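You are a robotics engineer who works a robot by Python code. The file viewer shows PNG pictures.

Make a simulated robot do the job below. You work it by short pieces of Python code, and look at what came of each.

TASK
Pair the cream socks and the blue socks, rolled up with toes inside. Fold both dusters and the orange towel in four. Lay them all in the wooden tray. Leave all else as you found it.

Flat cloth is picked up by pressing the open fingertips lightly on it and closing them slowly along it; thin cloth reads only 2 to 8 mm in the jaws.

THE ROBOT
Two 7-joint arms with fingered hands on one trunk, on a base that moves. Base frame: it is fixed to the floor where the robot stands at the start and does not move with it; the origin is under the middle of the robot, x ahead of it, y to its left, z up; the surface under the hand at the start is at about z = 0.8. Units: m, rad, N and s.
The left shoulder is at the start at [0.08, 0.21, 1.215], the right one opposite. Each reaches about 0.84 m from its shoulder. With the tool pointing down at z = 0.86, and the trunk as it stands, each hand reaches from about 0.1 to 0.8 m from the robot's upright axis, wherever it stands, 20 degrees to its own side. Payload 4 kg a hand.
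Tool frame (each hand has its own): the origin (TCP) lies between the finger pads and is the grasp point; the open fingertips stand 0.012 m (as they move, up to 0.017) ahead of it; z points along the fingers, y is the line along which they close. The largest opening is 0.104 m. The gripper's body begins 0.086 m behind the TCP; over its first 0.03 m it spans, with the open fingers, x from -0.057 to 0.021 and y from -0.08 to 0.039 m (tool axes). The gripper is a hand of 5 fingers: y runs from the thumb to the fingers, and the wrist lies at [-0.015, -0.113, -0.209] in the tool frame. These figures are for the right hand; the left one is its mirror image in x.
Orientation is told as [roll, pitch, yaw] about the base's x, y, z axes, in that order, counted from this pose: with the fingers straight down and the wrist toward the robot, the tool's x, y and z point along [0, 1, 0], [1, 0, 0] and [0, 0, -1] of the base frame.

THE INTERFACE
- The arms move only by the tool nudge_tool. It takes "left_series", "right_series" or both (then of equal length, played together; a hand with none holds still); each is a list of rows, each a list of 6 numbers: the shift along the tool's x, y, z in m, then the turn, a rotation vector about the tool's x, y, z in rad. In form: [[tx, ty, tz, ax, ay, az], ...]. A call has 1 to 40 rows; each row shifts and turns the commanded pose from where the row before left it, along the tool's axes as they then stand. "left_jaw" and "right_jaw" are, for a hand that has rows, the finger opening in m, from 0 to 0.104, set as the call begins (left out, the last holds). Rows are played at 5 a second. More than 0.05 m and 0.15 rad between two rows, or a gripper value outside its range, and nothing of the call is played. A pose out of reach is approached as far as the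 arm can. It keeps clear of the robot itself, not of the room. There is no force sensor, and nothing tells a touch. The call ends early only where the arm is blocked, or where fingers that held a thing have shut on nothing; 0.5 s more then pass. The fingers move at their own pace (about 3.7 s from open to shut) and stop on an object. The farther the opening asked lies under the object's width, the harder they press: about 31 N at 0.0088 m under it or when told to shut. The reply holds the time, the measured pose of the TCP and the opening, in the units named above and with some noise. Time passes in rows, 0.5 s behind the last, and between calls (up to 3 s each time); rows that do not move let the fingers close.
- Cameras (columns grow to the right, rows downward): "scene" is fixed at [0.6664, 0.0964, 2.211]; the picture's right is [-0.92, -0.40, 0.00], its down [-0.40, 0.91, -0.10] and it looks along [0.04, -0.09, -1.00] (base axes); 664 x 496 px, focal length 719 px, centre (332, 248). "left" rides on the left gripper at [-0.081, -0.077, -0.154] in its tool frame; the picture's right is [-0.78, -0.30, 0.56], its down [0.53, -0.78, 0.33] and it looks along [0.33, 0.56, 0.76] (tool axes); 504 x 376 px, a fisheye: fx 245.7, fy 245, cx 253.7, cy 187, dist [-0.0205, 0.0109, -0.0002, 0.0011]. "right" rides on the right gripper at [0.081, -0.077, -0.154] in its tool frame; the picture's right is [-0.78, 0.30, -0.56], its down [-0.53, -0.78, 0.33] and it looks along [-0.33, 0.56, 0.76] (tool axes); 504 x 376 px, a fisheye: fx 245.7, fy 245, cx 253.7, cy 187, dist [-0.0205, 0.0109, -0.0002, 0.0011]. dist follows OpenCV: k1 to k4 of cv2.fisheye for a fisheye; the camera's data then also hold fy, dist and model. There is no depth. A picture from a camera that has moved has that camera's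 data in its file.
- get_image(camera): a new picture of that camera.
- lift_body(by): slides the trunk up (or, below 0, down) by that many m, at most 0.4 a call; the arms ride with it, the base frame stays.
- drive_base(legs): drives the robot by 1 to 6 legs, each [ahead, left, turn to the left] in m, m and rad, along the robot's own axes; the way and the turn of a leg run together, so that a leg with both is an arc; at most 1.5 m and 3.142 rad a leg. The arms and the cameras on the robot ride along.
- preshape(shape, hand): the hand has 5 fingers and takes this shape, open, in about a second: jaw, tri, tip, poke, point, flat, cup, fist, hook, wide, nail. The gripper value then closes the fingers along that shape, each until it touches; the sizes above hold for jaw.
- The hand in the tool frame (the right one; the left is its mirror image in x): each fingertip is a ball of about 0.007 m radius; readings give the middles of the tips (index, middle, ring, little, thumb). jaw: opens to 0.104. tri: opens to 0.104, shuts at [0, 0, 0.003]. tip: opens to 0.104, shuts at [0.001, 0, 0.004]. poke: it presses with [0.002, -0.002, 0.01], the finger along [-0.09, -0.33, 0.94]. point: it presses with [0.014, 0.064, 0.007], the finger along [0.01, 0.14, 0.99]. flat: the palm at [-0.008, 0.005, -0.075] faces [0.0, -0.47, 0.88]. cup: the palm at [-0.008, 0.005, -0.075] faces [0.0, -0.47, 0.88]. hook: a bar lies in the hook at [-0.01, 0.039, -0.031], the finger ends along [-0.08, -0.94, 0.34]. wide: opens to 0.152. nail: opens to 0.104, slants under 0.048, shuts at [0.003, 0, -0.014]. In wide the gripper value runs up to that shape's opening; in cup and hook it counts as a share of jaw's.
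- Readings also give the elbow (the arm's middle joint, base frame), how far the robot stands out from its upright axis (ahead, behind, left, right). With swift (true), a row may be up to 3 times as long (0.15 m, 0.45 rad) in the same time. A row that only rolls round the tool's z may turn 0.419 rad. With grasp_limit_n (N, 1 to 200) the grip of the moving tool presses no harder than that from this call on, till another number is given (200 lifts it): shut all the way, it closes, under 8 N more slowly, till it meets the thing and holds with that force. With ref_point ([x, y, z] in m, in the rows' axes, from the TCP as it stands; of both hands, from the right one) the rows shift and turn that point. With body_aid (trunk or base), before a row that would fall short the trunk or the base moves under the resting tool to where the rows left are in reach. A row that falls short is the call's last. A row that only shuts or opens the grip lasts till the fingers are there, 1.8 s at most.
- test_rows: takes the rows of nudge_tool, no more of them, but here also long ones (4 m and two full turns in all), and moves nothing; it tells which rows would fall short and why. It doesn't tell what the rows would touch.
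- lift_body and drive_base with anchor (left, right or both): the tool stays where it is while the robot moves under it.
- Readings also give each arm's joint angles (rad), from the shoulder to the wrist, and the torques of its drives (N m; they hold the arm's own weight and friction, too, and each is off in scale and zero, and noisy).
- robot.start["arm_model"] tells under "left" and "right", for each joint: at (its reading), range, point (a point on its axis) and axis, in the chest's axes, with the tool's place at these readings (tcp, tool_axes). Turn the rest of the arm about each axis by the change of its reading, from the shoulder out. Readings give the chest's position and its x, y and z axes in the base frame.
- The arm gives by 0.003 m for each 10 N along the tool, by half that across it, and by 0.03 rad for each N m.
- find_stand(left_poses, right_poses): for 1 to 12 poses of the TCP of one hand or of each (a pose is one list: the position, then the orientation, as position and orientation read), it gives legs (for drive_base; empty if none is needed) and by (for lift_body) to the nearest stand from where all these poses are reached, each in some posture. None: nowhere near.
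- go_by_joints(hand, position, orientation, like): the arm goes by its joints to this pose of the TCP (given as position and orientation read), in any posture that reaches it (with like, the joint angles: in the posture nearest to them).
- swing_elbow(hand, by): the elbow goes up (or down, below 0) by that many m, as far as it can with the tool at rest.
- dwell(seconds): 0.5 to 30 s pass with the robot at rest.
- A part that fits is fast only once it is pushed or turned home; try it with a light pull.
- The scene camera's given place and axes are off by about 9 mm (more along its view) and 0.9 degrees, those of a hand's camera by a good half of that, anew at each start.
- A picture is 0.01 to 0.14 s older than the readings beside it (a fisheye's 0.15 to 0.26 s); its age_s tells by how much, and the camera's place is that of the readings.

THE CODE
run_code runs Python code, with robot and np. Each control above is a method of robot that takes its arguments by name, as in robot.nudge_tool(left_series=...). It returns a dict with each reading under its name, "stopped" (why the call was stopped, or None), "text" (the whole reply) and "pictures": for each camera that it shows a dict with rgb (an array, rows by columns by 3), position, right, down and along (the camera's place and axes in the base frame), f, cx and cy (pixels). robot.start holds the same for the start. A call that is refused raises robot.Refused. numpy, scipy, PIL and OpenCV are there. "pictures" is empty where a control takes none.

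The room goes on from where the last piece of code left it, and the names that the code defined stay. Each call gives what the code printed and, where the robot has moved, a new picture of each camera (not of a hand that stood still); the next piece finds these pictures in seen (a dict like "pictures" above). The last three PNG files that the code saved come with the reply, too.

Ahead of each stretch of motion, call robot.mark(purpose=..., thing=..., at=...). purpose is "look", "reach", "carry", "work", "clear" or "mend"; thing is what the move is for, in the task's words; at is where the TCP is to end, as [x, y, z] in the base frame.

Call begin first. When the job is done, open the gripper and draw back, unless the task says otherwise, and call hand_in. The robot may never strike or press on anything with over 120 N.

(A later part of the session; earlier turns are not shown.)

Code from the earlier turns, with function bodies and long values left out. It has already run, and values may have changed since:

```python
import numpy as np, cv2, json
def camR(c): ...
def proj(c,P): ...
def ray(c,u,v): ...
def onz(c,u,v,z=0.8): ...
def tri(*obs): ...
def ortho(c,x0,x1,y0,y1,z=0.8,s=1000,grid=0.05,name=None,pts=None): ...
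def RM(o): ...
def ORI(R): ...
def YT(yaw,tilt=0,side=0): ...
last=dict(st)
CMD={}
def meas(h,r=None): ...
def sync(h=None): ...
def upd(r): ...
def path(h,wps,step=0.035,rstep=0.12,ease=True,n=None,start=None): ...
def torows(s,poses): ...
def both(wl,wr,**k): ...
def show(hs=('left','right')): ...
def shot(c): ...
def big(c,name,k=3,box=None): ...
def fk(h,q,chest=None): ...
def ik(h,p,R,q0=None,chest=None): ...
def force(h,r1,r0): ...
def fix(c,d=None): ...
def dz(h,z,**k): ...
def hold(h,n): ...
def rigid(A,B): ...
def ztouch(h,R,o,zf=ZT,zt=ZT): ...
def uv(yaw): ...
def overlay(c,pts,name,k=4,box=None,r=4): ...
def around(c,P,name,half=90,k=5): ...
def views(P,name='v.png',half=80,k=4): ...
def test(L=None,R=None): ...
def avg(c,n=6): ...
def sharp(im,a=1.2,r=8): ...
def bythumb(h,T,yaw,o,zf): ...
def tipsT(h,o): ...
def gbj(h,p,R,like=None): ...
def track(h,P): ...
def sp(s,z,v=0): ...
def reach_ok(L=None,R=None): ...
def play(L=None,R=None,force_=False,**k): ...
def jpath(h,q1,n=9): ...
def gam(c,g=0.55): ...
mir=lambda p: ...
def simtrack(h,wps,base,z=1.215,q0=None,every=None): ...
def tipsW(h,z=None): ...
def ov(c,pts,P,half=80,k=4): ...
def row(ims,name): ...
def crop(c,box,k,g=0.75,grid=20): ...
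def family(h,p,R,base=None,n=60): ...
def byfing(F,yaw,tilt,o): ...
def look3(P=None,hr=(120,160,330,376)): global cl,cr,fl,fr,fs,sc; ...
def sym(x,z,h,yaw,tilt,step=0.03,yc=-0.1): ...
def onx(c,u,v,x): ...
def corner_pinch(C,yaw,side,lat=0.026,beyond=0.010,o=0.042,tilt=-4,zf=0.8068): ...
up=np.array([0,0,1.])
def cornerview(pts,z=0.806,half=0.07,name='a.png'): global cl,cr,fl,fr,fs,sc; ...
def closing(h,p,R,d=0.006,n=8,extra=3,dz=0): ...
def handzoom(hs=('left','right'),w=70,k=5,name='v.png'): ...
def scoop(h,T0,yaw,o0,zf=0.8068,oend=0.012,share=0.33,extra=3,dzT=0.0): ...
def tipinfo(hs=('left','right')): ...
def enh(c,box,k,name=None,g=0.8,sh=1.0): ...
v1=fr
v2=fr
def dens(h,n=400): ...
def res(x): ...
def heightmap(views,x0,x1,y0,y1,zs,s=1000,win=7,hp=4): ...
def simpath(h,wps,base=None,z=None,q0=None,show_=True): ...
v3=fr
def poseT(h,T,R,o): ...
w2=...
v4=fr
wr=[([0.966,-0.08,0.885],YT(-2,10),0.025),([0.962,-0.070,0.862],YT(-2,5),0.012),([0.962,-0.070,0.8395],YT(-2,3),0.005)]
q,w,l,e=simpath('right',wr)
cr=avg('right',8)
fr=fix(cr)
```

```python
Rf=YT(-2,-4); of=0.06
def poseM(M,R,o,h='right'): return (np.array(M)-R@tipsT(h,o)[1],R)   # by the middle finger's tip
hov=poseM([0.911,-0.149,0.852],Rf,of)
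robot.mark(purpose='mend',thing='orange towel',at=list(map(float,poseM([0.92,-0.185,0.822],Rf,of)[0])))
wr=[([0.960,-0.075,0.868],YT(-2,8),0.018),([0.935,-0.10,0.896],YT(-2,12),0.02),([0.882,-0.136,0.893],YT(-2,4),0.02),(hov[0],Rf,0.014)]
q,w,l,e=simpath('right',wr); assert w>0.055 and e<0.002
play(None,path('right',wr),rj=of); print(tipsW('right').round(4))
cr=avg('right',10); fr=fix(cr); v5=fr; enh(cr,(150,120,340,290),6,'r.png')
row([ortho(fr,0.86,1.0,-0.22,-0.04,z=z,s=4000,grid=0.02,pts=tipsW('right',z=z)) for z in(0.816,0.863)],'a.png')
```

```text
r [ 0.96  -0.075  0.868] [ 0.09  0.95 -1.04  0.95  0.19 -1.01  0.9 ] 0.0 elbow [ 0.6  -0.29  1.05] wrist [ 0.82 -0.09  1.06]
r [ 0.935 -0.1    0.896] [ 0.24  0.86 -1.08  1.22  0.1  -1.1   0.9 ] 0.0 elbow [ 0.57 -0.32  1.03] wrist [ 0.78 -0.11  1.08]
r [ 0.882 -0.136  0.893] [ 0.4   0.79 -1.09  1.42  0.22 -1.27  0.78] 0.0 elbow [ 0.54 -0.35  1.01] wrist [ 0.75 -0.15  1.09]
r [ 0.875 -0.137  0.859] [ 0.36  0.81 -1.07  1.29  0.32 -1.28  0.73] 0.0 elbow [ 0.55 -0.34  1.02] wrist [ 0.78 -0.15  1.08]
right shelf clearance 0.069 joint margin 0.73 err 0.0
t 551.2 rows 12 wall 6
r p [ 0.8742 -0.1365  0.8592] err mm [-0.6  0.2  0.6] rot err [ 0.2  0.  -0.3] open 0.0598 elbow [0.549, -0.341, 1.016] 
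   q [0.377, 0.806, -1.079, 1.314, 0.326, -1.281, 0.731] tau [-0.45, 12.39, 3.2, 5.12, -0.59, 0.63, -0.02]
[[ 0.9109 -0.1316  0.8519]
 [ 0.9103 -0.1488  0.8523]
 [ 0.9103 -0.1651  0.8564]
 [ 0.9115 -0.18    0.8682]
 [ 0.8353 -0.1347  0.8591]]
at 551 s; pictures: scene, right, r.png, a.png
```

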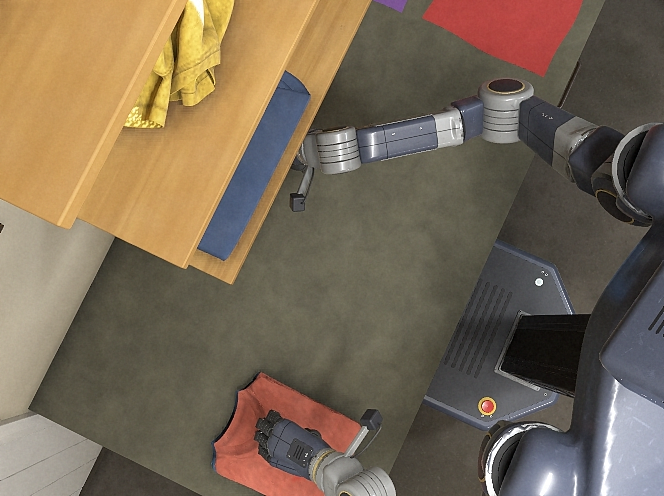

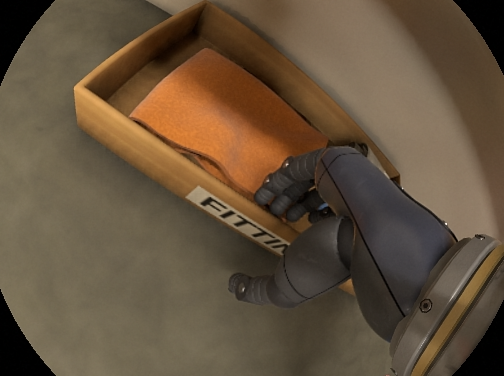

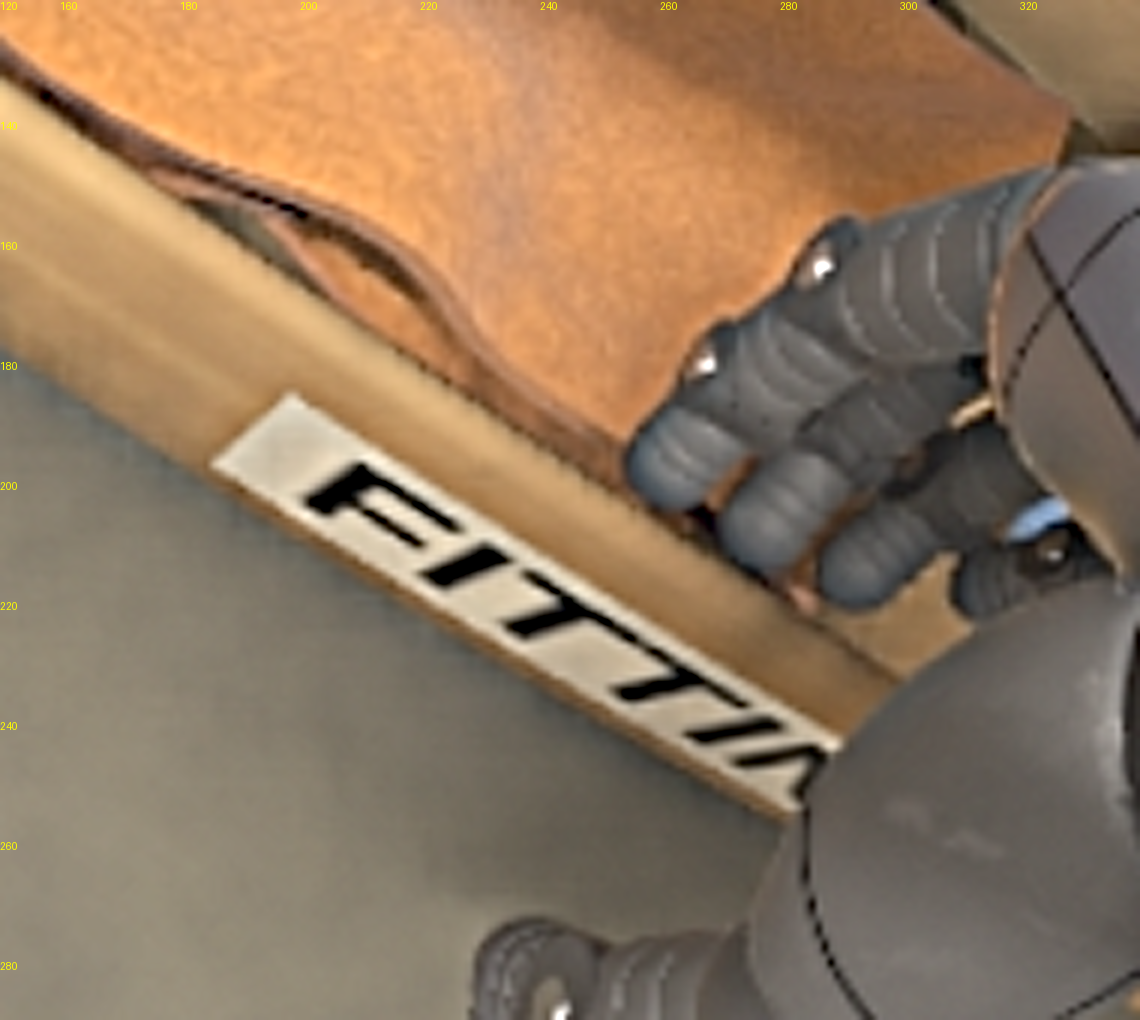

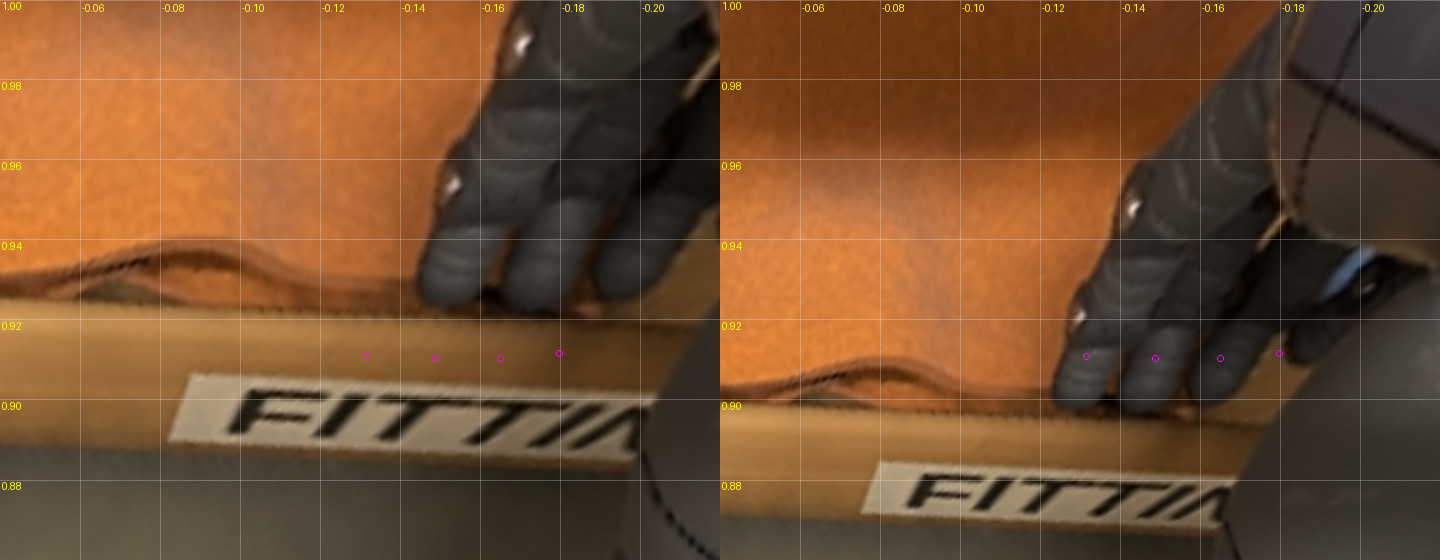

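```python
play(None,path('right',[(poseM([0.910,-0.147,0.832],Rf,of)[0],Rf,0.01),(poseM([0.913,-0.147,0.8255],Rf,of)[0],Rf,0.004),(poseM([0.914,-0.147,0.8222],Rf,of)[0],Rf,0.003)]))
print(tipsW('right').round(4))
play(None,path('right',[(poseM([0.917,-0.182,0.8222],Rf,of)[0],Rf,0.007)]))
print(tipsW('right').round(4))
cr=avg('right',10); fr=fix(cr); enh(cr,(90,50,340,260),5,'r.png')
```

```text
t 552.9 rows 7 wall 4
r p [ 0.8774 -0.1345  0.829 ] err mm [-0.4  0.2  0.2] rot err [ 0.2 -0.1 -0.3] open 0.0598 elbow [0.544, -0.334, 1.009] 
   q [0.358, 0.773, -1.086, 1.239, 0.293, -1.197, 0.737] tau [-0.32, 12.95, 2.75, 4.97, -0.56, 0.63, 0.04]
[[ 0.9141 -0.1297  0.8218]
 [ 0.9136 -0.1468  0.8222]
 [ 0.9135 -0.1631  0.8263]
 [ 0.9147 -0.178   0.838 ]
 [ 0.8385 -0.1327  0.8288]]
t 554.8 rows 8 wall 6
r p [ 0.8801 -0.1694  0.829 ] err mm [-0.7  0.3  0.2] rot err [ 0.2 -0.1 -0.3] open 0.0598 elbow [0.532, -0.348, 1.005] 
   q [0.447, 0.754, -1.077, 1.258, 0.316, -1.178, 0.648] tau [-0.07, 11.47, 3.24, 5.68, -0.48, 0.53, -0.06]
[[ 0.9168 -0.1646  0.8218]
 [ 0.9163 -0.1817  0.8222]
 [ 0.9162 -0.198   0.8263]
 [ 0.9174 -0.2129  0.838 ]
 [ 0.8412 -0.1676  0.8288]]
at 555 s; pictures: scene, right, r.png
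```

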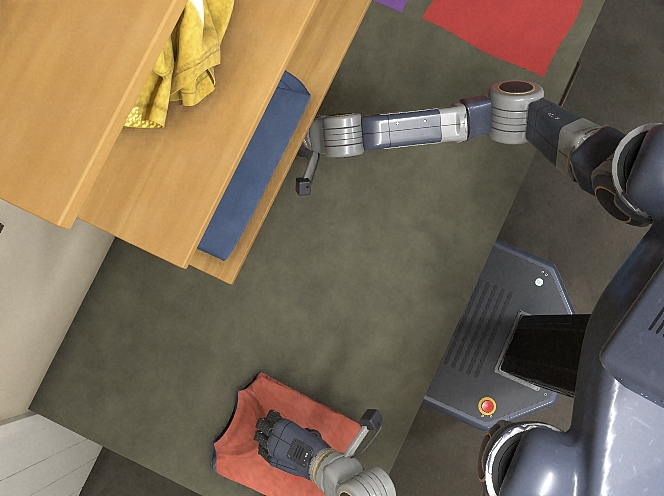

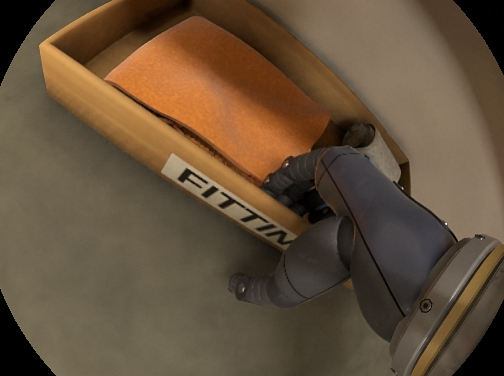

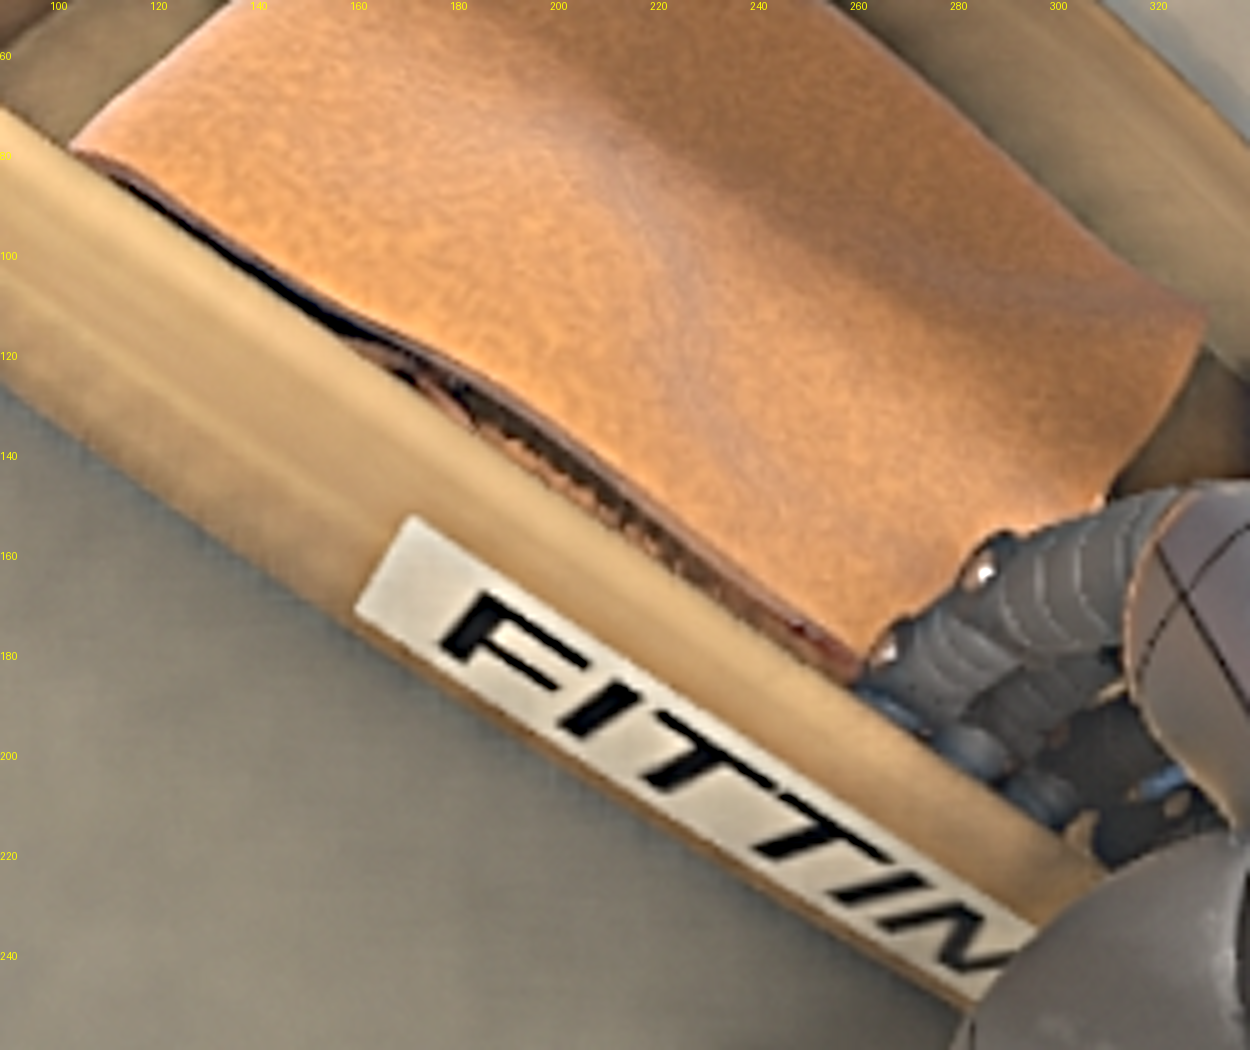

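```python
robot.mark(purpose='look',thing='orange towel',at=[0.965,-0.255,0.91])
p=CMD['right'][0]
wr=[(p+[-0.003,0,0.03],Rf,0.012),([0.89,-0.185,0.895],YT(0,8),0.02),([0.965,-0.255,0.91],YT(20,18),0.028)]
q,w,l,e=simpath('right',wr); assert w>0.055 and e<0.002
play(None,path('right',wr))
cr=avg('right',10); fr=fix(cr); v6=fr; c6=cr; enh(cr,(10,80,230,310),5,'r.png'); ortho(fr,0.88,1.12,-0.28,0.06,z=0.822,s=3000,grid=0.02,name='a.png')
```

```text
r [ 0.878 -0.17   0.859] [ 0.44  0.79 -1.06  1.31  0.34 -1.26  0.64] 0.0 elbow [ 0.54 -0.35  1.01] wrist [ 0.78 -0.18  1.08]
r [ 0.89  -0.185  0.895] [ 0.57  0.73 -1.1   1.48  0.22 -1.15  0.62] 0.0 elbow [ 0.51 -0.37  1.  ] wrist [ 0.75 -0.2   1.09]
r [ 0.965 -0.255  0.91 ] [ 0.71  0.89 -1.08  1.16  0.9  -0.71 -0.18] 0.0 elbow [ 0.52 -0.41  1.03] wrist [ 0.81 -0.33  1.07]
right shelf clearance 0.062 joint margin 0.75 err 0.0
t 557.8 rows 11 wall 5
r p [ 0.9646 -0.2551  0.9098] err mm [-0.4 -0.1 -0.2] rot err [ 0.3 -0.1 -0. ] open 0.0598 elbow [0.519, -0.415, 1.037] 
   q [0.737, 0.906, -1.119, 1.171, 0.925, -0.688, -0.162] tau [-0.38, 12.81, 4.07, 4.82, -0.03, 1.11, -0.02]
at 558 s; pictures: scene, right, r.png, a.png
```

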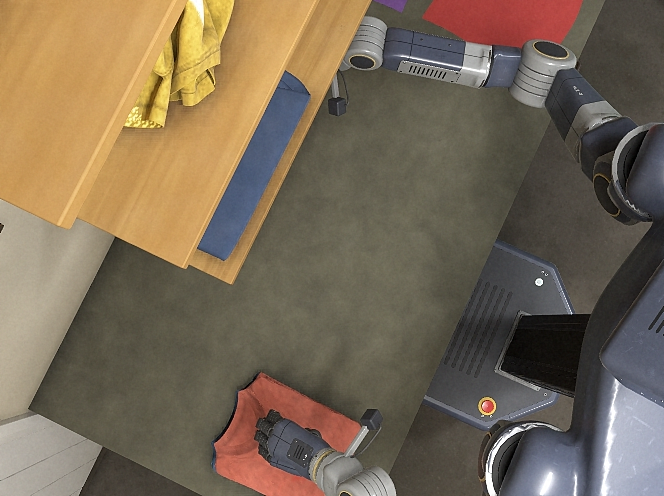

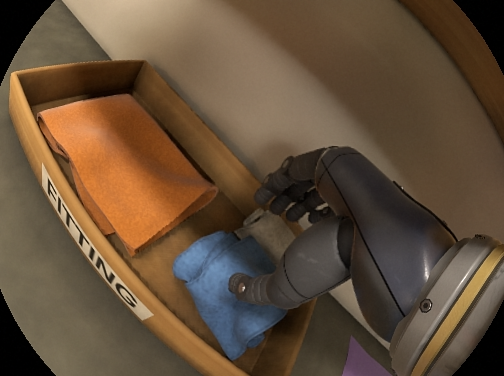

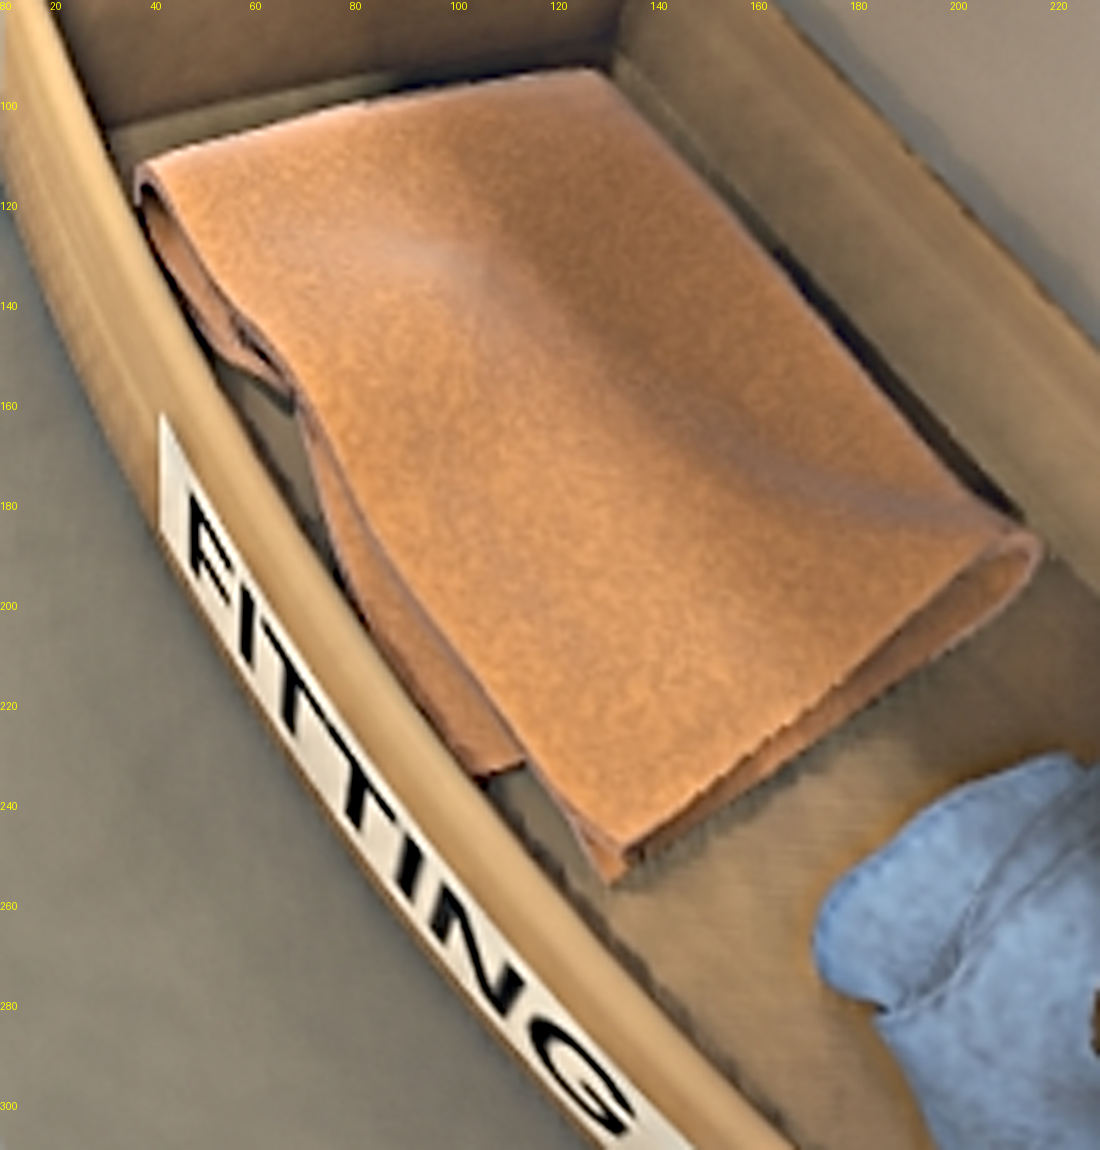

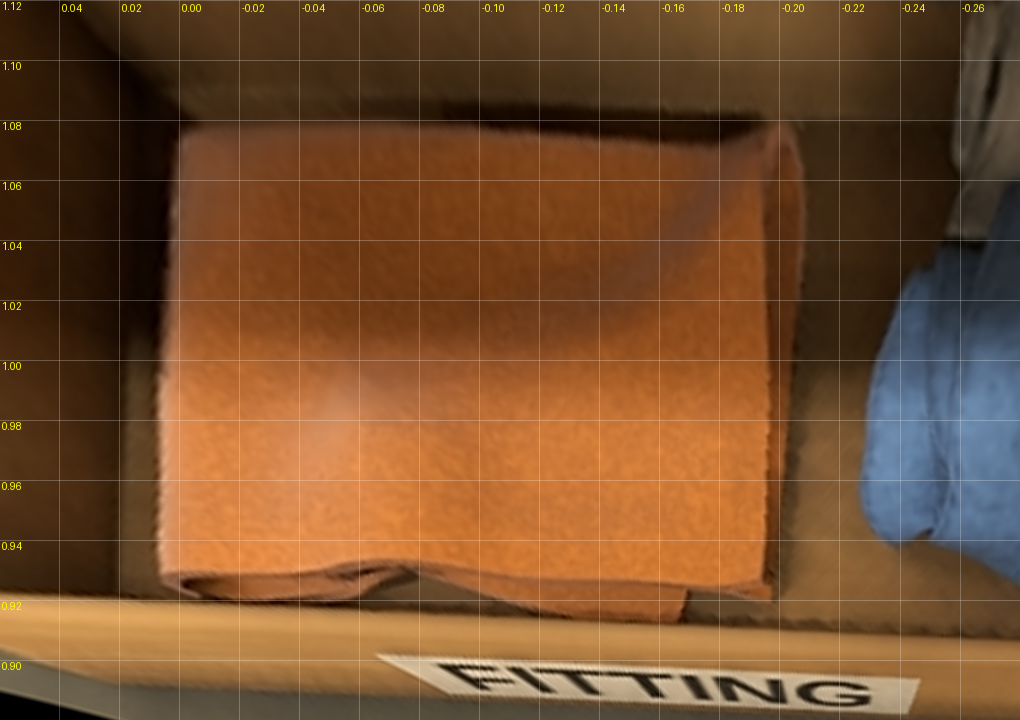

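```python
robot.mark(purpose='mend',thing='orange towel',at=list(map(float,poseM([0.917,-0.183,0.82],Rf,of)[0])))
wr=[([0.888,-0.16,0.893],YT(0,6),0.028),(poseM([0.912,-0.157,0.85],Rf,of)[0],Rf,0.018),(poseM([0.913,-0.157,0.830],Rf,of)[0],Rf,0.008),(poseM([0.9165,-0.157,0.8195],Rf,of)[0],Rf,0.004)]
q,w,l,e=simpath('right',wr,show_=False); assert w>0.055 and e<0.002
play(None,path('right',wr)); print(tipsW('right').round(4))
play(None,path('right',[(poseM([0.9175,-0.183,0.8195],Rf,of)[0],Rf,0.006)])); print(tipsW('right').round(4))
robot.mark(purpose='clear',thing='orange towel',at=[0.93,-0.27,0.91])
p=CMD['right'][0]
wr=[(p+[-0.003,0,0.03],Rf,0.012),([0.89,-0.19,0.895],YT(0,8),0.02),([0.955,-0.255,0.91],YT(18,18),0.028)]
play(None,path('right',wr),quiet=True)
cr=avg('right',10); fr=fix(cr); enh(cr,(10,70,230,300),5,'r.png'); ortho(fr,0.88,1.12,-0.28,0.06,z=0.822,s=3000,grid=0.02,name='a.png')
```

```text
right shelf clearance 0.062 joint margin 0.74 err 0.0
t 561.6 rows 14 wall 7
r p [ 0.8795 -0.1443  0.8264] err mm [-0.8  0.4  0.3] rot err [ 0.4 -0.2 -0.2] open 0.0598 elbow [0.541, -0.34, 1.008] 
   q [0.387, 0.77, -1.096, 1.236, 0.307, -1.176, 0.717] tau [0.11, 12.77, 3.28, 5.36, -0.44, 0.56, -0.07]
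[[ 0.9162 -0.1394  0.8193]
 [ 0.9157 -0.1566  0.8196]
 [ 0.9156 -0.1728  0.8237]
 [ 0.9169 -0.1877  0.8354]
 [ 0.8406 -0.1426  0.8262]]
t 563.2 rows 7 wall 5
r p [ 0.8813 -0.1696  0.8261] err mm [0.  1.1 0. ] rot err [ 0.4 -0.1 -0.2] open 0.0598 elbow [0.533, -0.353, 1.009] 
   q [0.461, 0.768, -1.114, 1.248, 0.337, -1.157, 0.665] tau [-0.3, 11.82, 2.91, 5.7, -0.48, 0.63, -0.14]
[[ 0.918  -0.1647  0.8189]
 [ 0.9175 -0.1819  0.8192]
 [ 0.9174 -0.1981  0.8233]
 [ 0.9187 -0.213   0.835 ]
 [ 0.8424 -0.1679  0.8259]]
at 566 s; pictures: scene, right, r.png, a.png
```

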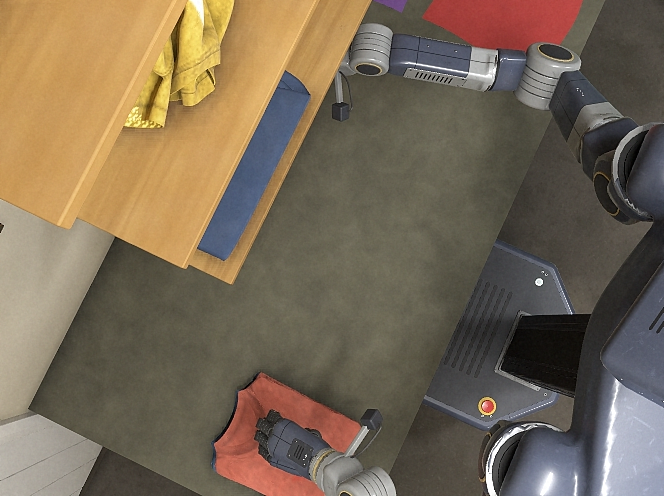

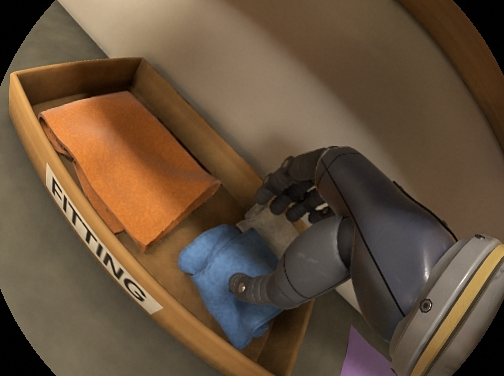

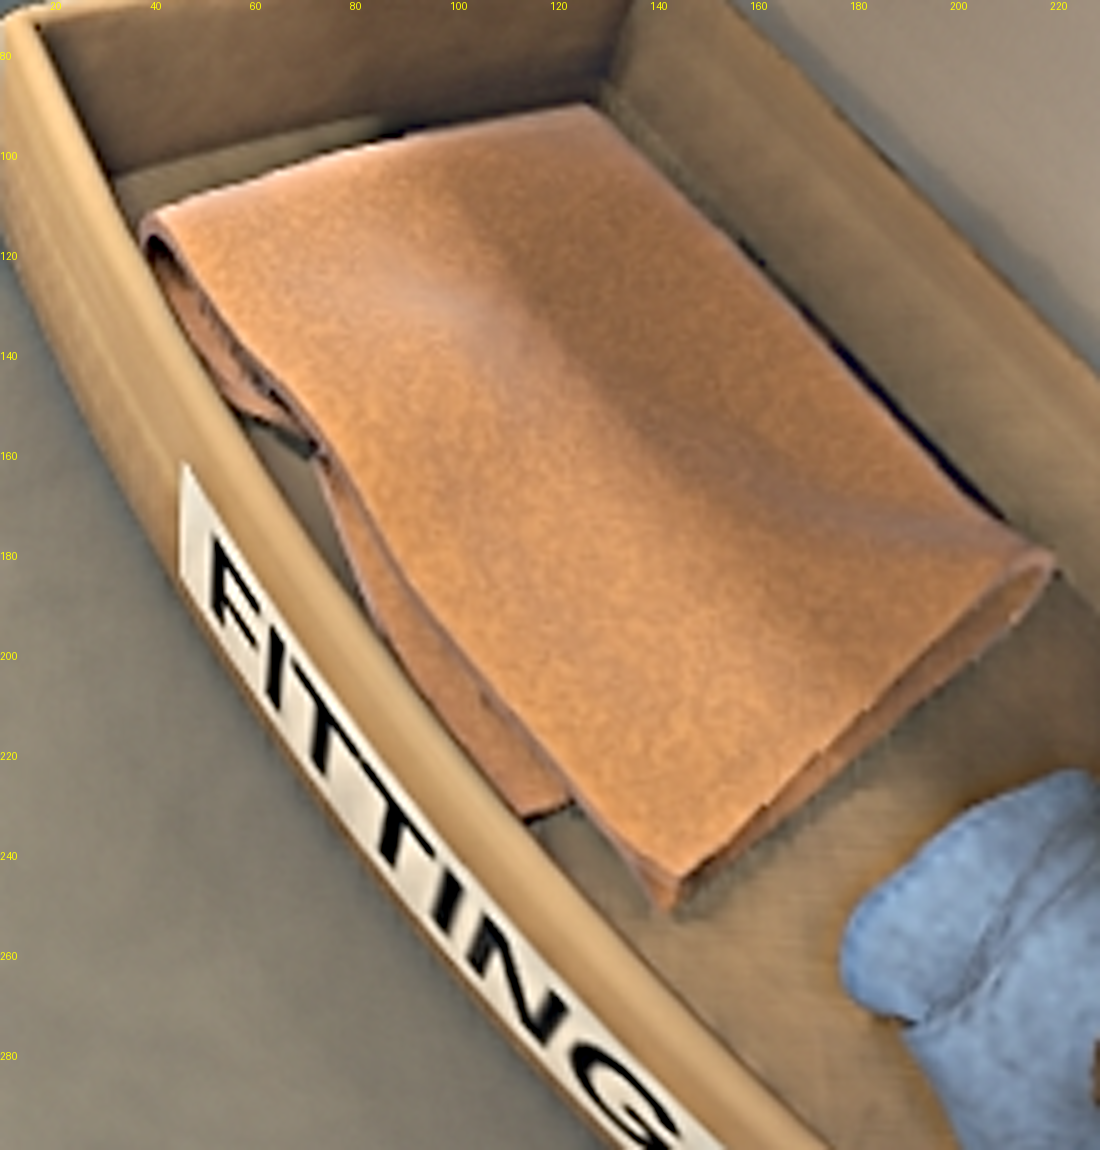

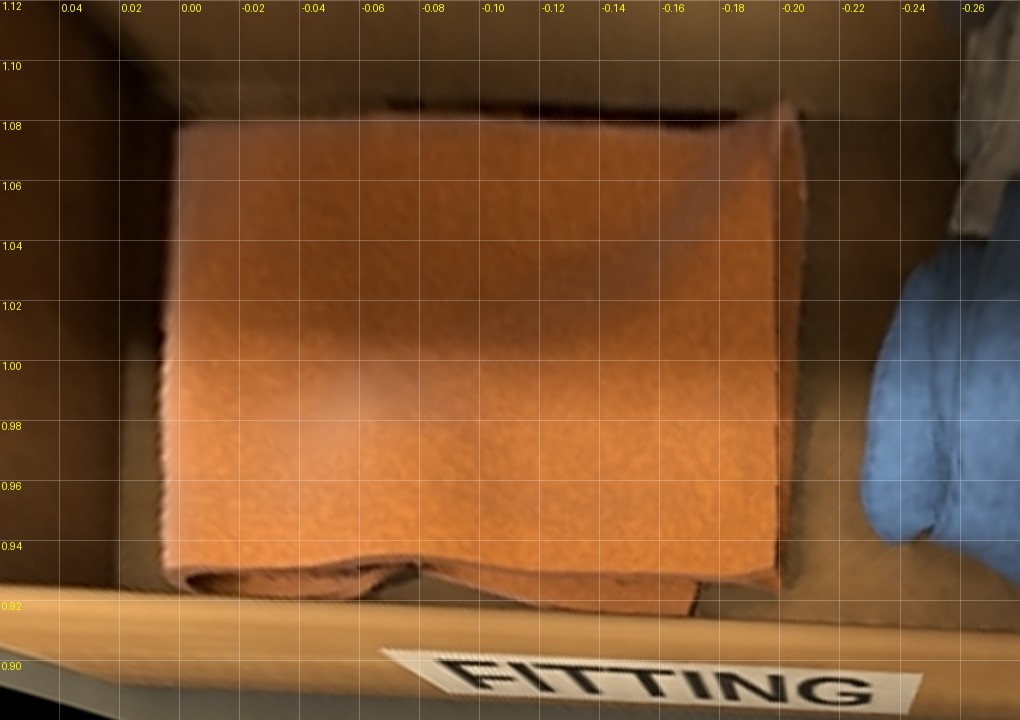

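```python
print(last['left_joint angles'],last['left_elbow'],last['chest position'])
b0=last['robot x, y, heading'][:2]; b1=[0.055,-0.655]; d=np.array([b1[0]-b0[0],b1[1]-b0[1],0])
rl=([0.62,-0.50,0.94],YT(-8,4)); rr=([0.62,-0.81,0.94],YT(8,4))
ql,*_=simpath('left',[(np.array(rl[0])-d-[0.03,0,0],rl[1])]); qr,*_=simpath('right',[([0.88,-0.22,0.925],YT(12,14)),(np.array(rr[0])-d-[0.03,0,0],rr[1])])
for h,q,y,s in(('left',ql,-0.545,-1),('right',qr,-0.775,1)):
    q2,*_=simpath(h,[([0.735,y,0.812],YT(8*s,-3)),([0.64,y,0.90],YT(8*s,5)),([0.52,y,0.822],YT(8*s,12)),([0.50,y,0.87],YT(8*s,5))],base=b1,q0=q)
simpath('right',[([0.55,-0.65,0.88],YT(55,0)),([0.55,-0.54,0.814],YT(90,-5)),([0.55,-0.65,0.90],YT(90,3)),([0.55,-0.76,0.83],YT(90,14))],base=b1,q0=q2)
```

```text
[1.777, 1.513, -2.094, 2.173, 0.536, -0.557, 0.948] [0.281, 0.463, 1.223] [0.2825, -0.0363, 1.2302]
l [0.814 0.116 0.94 ] [ 0.85  1.41 -1.79  1.8   0.73 -0.98  1.09] 0.0 elbow [0.54 0.41 1.19] wrist [0.69 0.15 1.14]
left shelf clearance 0.109 joint margin 0.22 err 0.0
r [ 0.88  -0.22   0.925] [ 0.83  0.72 -1.17  1.61  0.46 -1.    0.28] 0.0 elbow [ 0.48 -0.4   1.  ] wrist [ 0.73 -0.27  1.1 ]
r [ 0.814 -0.194  0.94 ] [ 0.78  0.73 -1.18  1.8   0.41 -1.36  0.47] 0.0 elbow [ 0.49 -0.4   1.  ] wrist [ 0.69 -0.23  1.14]
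right shelf clearance 0.072 joint margin 0.64 err 0.0
l [ 0.735 -0.545  0.812] [ 0.26  1.21 -1.72  0.75  1.08 -0.69  0.61] 0.0 elbow [ 0.4  -0.35  1.13] wrist [ 0.64 -0.52  1.03]
l [ 0.64  -0.545  0.9  ] [ 0.63  1.29 -1.76  1.53  0.64 -0.94  1.1 ] 0.0 elbow [ 0.36 -0.26  1.15] wrist [ 0.51 -0.51  1.1 ]
l [ 0.52  -0.545  0.822] [ 0.94  0.96 -2.12  1.84 -0.07 -1.    1.43] 0.0 elbow [ 0.27 -0.23  1.07] wrist [ 0.37 -0.51  1.  ]
l [ 0.5   -0.545  0.87 ] [ 0.89  1.1  -1.99  1.99  0.25 -1.15  1.31] 0.0 elbow [ 0.29 -0.22  1.1 ] wrist [ 0.37 -0.51  1.07]
left shelf clearance 0.214 joint margin 0.44 err 0.0
r [ 0.735 -0.775  0.812] [ 0.23  0.97 -1.06  0.76  0.61 -0.87  0.36] 0.0 elbow [ 0.37 -0.94  1.05] wrist [ 0.64 -0.8   1.03]
r [ 0.64  -0.775  0.9  ] [ 0.59  0.75 -1.15  1.54  0.35 -1.19  0.53] 0.0 elbow [ 0.29 -0.99  1.01] wrist [ 0.51 -0.81  1.1 ]
r [ 0.52  -0.775  0.822] [ 1.42  0.43 -2.01  1.85 -0.1  -0.92  0.67] 0.0 elbow [ 0.14 -1.    0.96] wrist [ 0.37 -0.81  1.  ]
r [ 0.5   -0.775  0.87 ] [ 1.22  0.44 -1.76  2.    0.07 -1.25  0.56] 0.0 elbow [ 0.16 -1.    0.96] wrist [ 0.37 -0.81  1.07]
right shelf clearance 0.214 joint margin 0.44 err 0.0
r [ 0.55 -0.65  0.88] [ 0.51  0.88 -1.37  1.54  0.91 -1.06 -0.06] 0.0 elbow [ 0.33 -0.99  1.04] wrist [ 0.5  -0.75  1.09]
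r [ 0.55  -0.54   0.814] [-0.04  1.   -1.26  0.88  1.35 -1.02 -0.84] 0.0 elbow [ 0.39 -0.87  1.06] wrist [ 0.56 -0.63  1.03]
r [ 0.55 -0.65  0.9 ] [ 0.42  0.98 -1.23  1.28  1.44 -1.23 -0.91] 0.0 elbow [ 0.35 -0.98  1.06] wrist [ 0.56 -0.77  1.1 ]
r [ 0.55 -0.76  0.83] [ 0.72  0.78 -1.19  1.12  1.6  -1.31 -1.45] 0.0 elbow [ 0.28 -1.01  1.01] wrist [ 0.56 -0.92  1.01]
right shelf clearance 0.257 joint margin 0.61 err 0.0
at 566 s; pictures: none, as the robot has not moved
```

```python
robot.mark(purpose='reach',thing='red duster',at=[0.59,-0.81,0.94])
L,R=both([(np.array(rl[0])-d-[0.03,0,0],rl[1],0.035)],[([0.88,-0.225,0.925],YT(12,14),0.03),(np.array(rr[0])-d-[0.03,0,0],rr[1],0.03)])
play(L,R,lj=0.04,rj=0.04,quiet=True)
r=upd(robot.drive_base(legs=[[float(d[0]),float(d[1]),0.0]])); sync()
print(r['stopped'],last['robot x, y, heading'],CMD['right'][0],CMD['left'][0],last['left_elbow'],last['right_elbow'])
cl=avg('left',8); cr=avg('right',4); sc=avg('scene',3); fs=fix(sc); fr=fix(cr); fl=fix(cl)
row([ortho(c,0.42,1.13,-0.88,-0.44,z=0.802,s=1400,grid=0.05) for c in(fl,fr)],'a.png')
```

```text
None [0.06, -0.6455, 0.005] [ 0.5929 -0.8037  0.9399] [ 0.592  -0.4936  0.9398] [0.318, -0.203, 1.182] [0.263, -1.012, 1.003]
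at 573 s; pictures: scene, right, left, a.png
```

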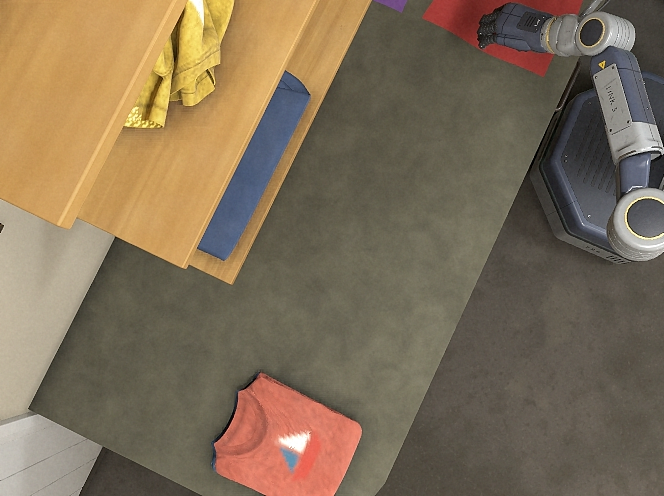

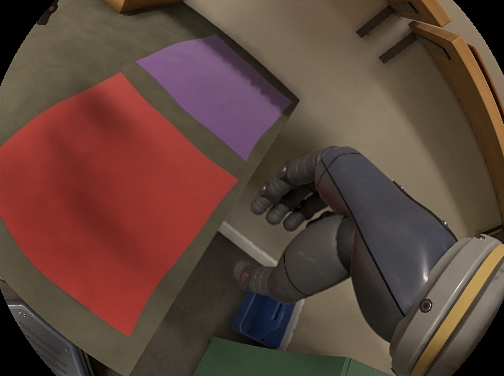

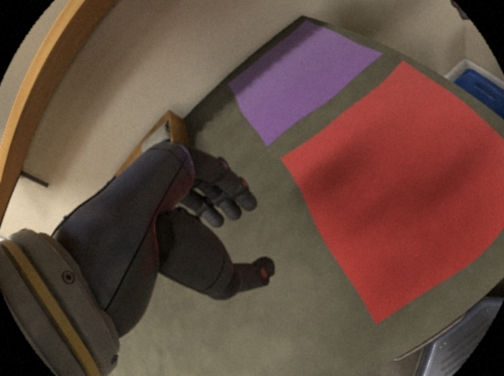

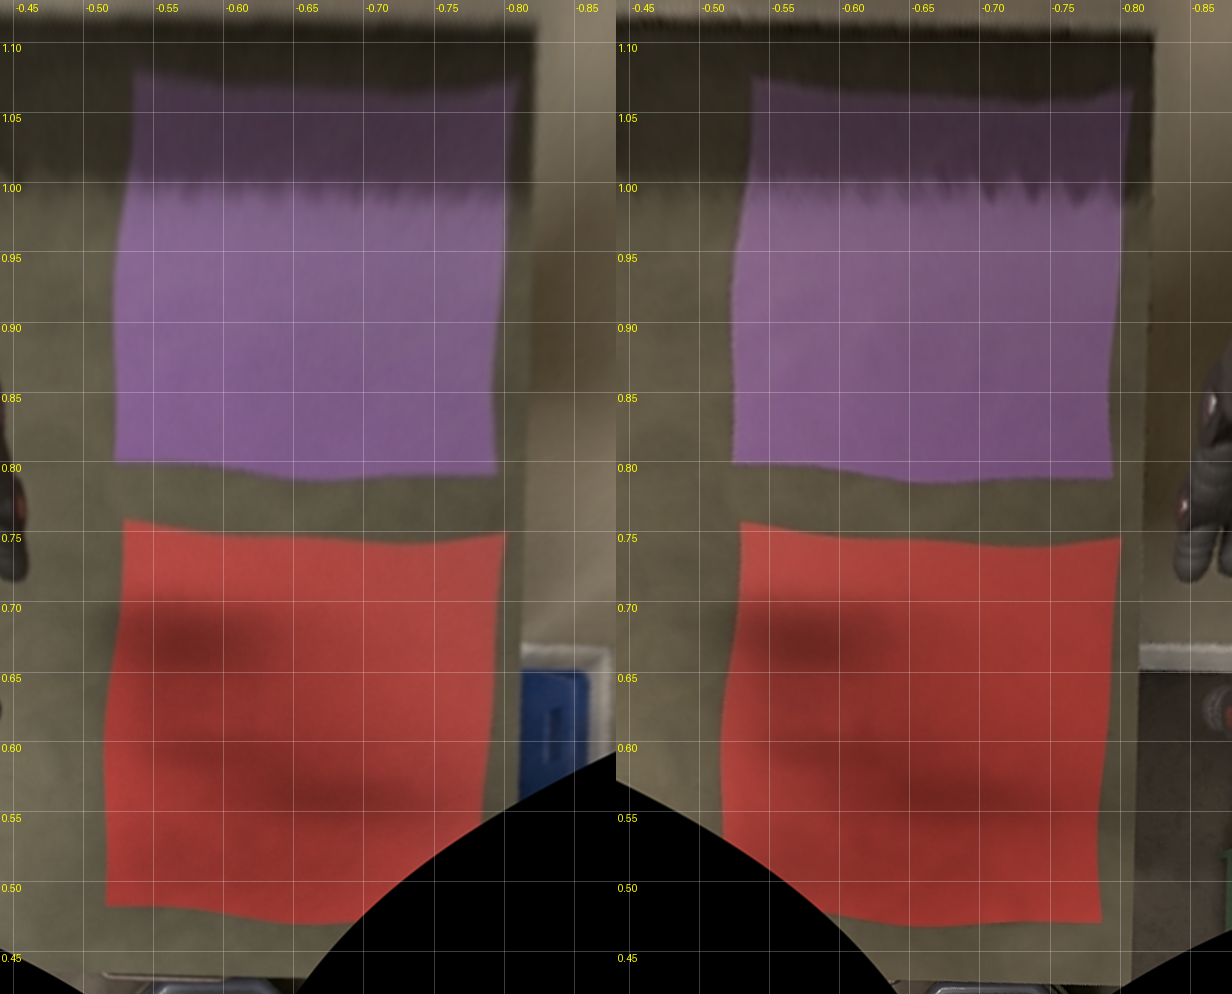

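```python
od=0.028
pl,Rl=corner_pinch((0.756,-0.529),-8,1,lat=0.021,beyond=-0.004,o=od,tilt=1,zf=0.8072); pr,Rr=corner_pinch((0.746,-0.801),6,-1,lat=0.021,beyond=-0.004,o=od,tilt=1,zf=0.8072)
print(pl,pr)
robot.mark(purpose='reach',thing='red duster',at=list(map(float,pr)))
L,R=both([(pl+[-0.035,0.01,0.06],Rl,0.035),(pl+0.014*up,Rl,0.025)],[(pr+[-0.035,-0.005,0.06],Rr,0.035),(pr+0.014*up,Rr,0.025)])
play(L,R,lj=od,rj=od)
cornerview([('left',pl),('right',pr)],z=0.802,half=0.06)
```

```text
[ 0.7282547  -0.54630703  0.81083289] [ 0.71887561 -0.78273521  0.81083289]
t 575.1 rows 9 wall 2
l p [ 0.7284 -0.5459  0.825 ] err mm [0.1 0.4 0.2] rot err [0.  0.  0.3] open 0.0274 elbow [0.398, -0.326, 1.131] 
   q [0.332, 1.225, -1.749, 0.934, 0.88, -0.695, 0.827] tau [0.82, 13.95, 3.83, 1.21, -0.42, 0.58, -0.1]
r p [ 0.7193 -0.7823  0.8246] err mm [ 0.4  0.4 -0.2] rot err [ 0.1  0.  -0.1] open 0.0292 elbow [0.341, -0.961, 1.031] 
   q [0.398, 0.876, -1.11, 1.026, 0.471, -0.92, 0.48] tau [0.15, 13.5, 2.95, 5.33, -0.47, 0.84, 0.02]
at 575 s; pictures: scene, right, left, a.png
```

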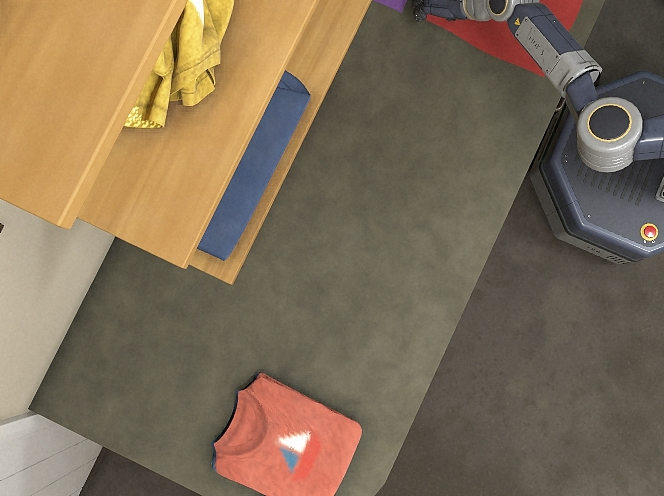

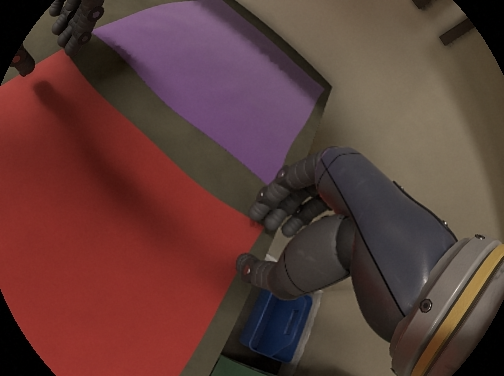

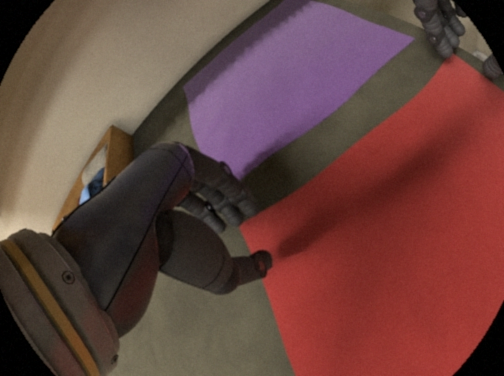

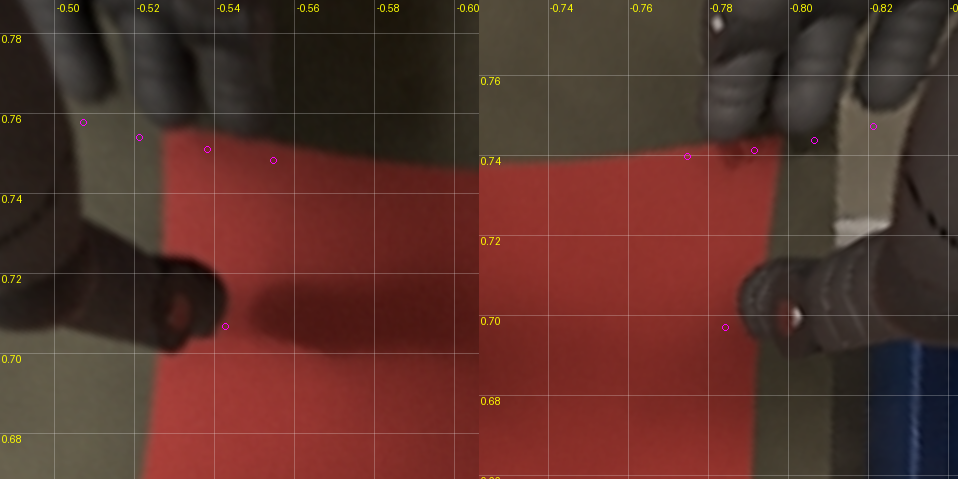

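```python
pr=pr+[-0.003,0.007,0]; pl=pl+[0,-0.002,0]
L,R=both([(pl,Rl,0.005)],[(pr,Rr,0.005)])
play(L,R,quiet=True); print(tipsW('left')[:,2].round(4),tipsW('right')[:,2].round(4))
play(closing('left',pl,Rl,d=0.0,n=5),closing('right',pr,Rr,d=0.0,n=5),lj=0.0,rj=0.0,grasp_limit_n=10)
tipinfo(); handzoom()
```

```text
[0.8089 0.8092 0.8137 0.8253 0.8088] [0.8093 0.8096 0.8133 0.8255 0.8093]
t 580.4 rows 8 wall 11
l p [ 0.7286 -0.5489  0.8134] err mm [ 0.3 -0.6  2.6] rot err [-0.1 -0.2  0.2] open 0.0 elbow [0.398, -0.333, 1.124] 
   q [0.309, 1.199, -1.744, 0.892, 0.867, -0.67, 0.826] tau [0.77, 12.6, 2.59, 0.43, -0.22, 0.12, -0.18]
r p [ 0.716  -0.7751  0.8136] err mm [0.1 0.6 2.8] rot err [ 0.2 -0.1 -0.1] open 0.0 elbow [0.339, -0.955, 1.027] 
   q [0.379, 0.859, -1.11, 1.004, 0.45, -0.894, 0.497] tau [-0.32, 12.11, 2.08, 3.87, -0.32, 0.46, -0.1]
left open 0.0 tips [[-0.0085, 0.0038, 0.0043], [0.0105, 0.0012, 0.0043], [0.0284, -0.0001, 0.0004], [-0.0005, -0.0076, 0.0039]] idx-thumb 0.0139 mid-thumb 0.0141 z [0.8092 0.8091 0.8129 0.8252 0.8093]
right open 0.0 tips [[0.0075, 0.003, 0.0042], [-0.0101, 0.0002, 0.0046], [-0.0275, -0.0001, 0.0002], [-0.0015, -0.005, 0.0039]] idx-thumb 0.012 mid-thumb 0.0101 z [0.8095 0.809  0.8133 0.8257 0.8096]
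at 580 s; pictures: scene, right, left, v.png
```

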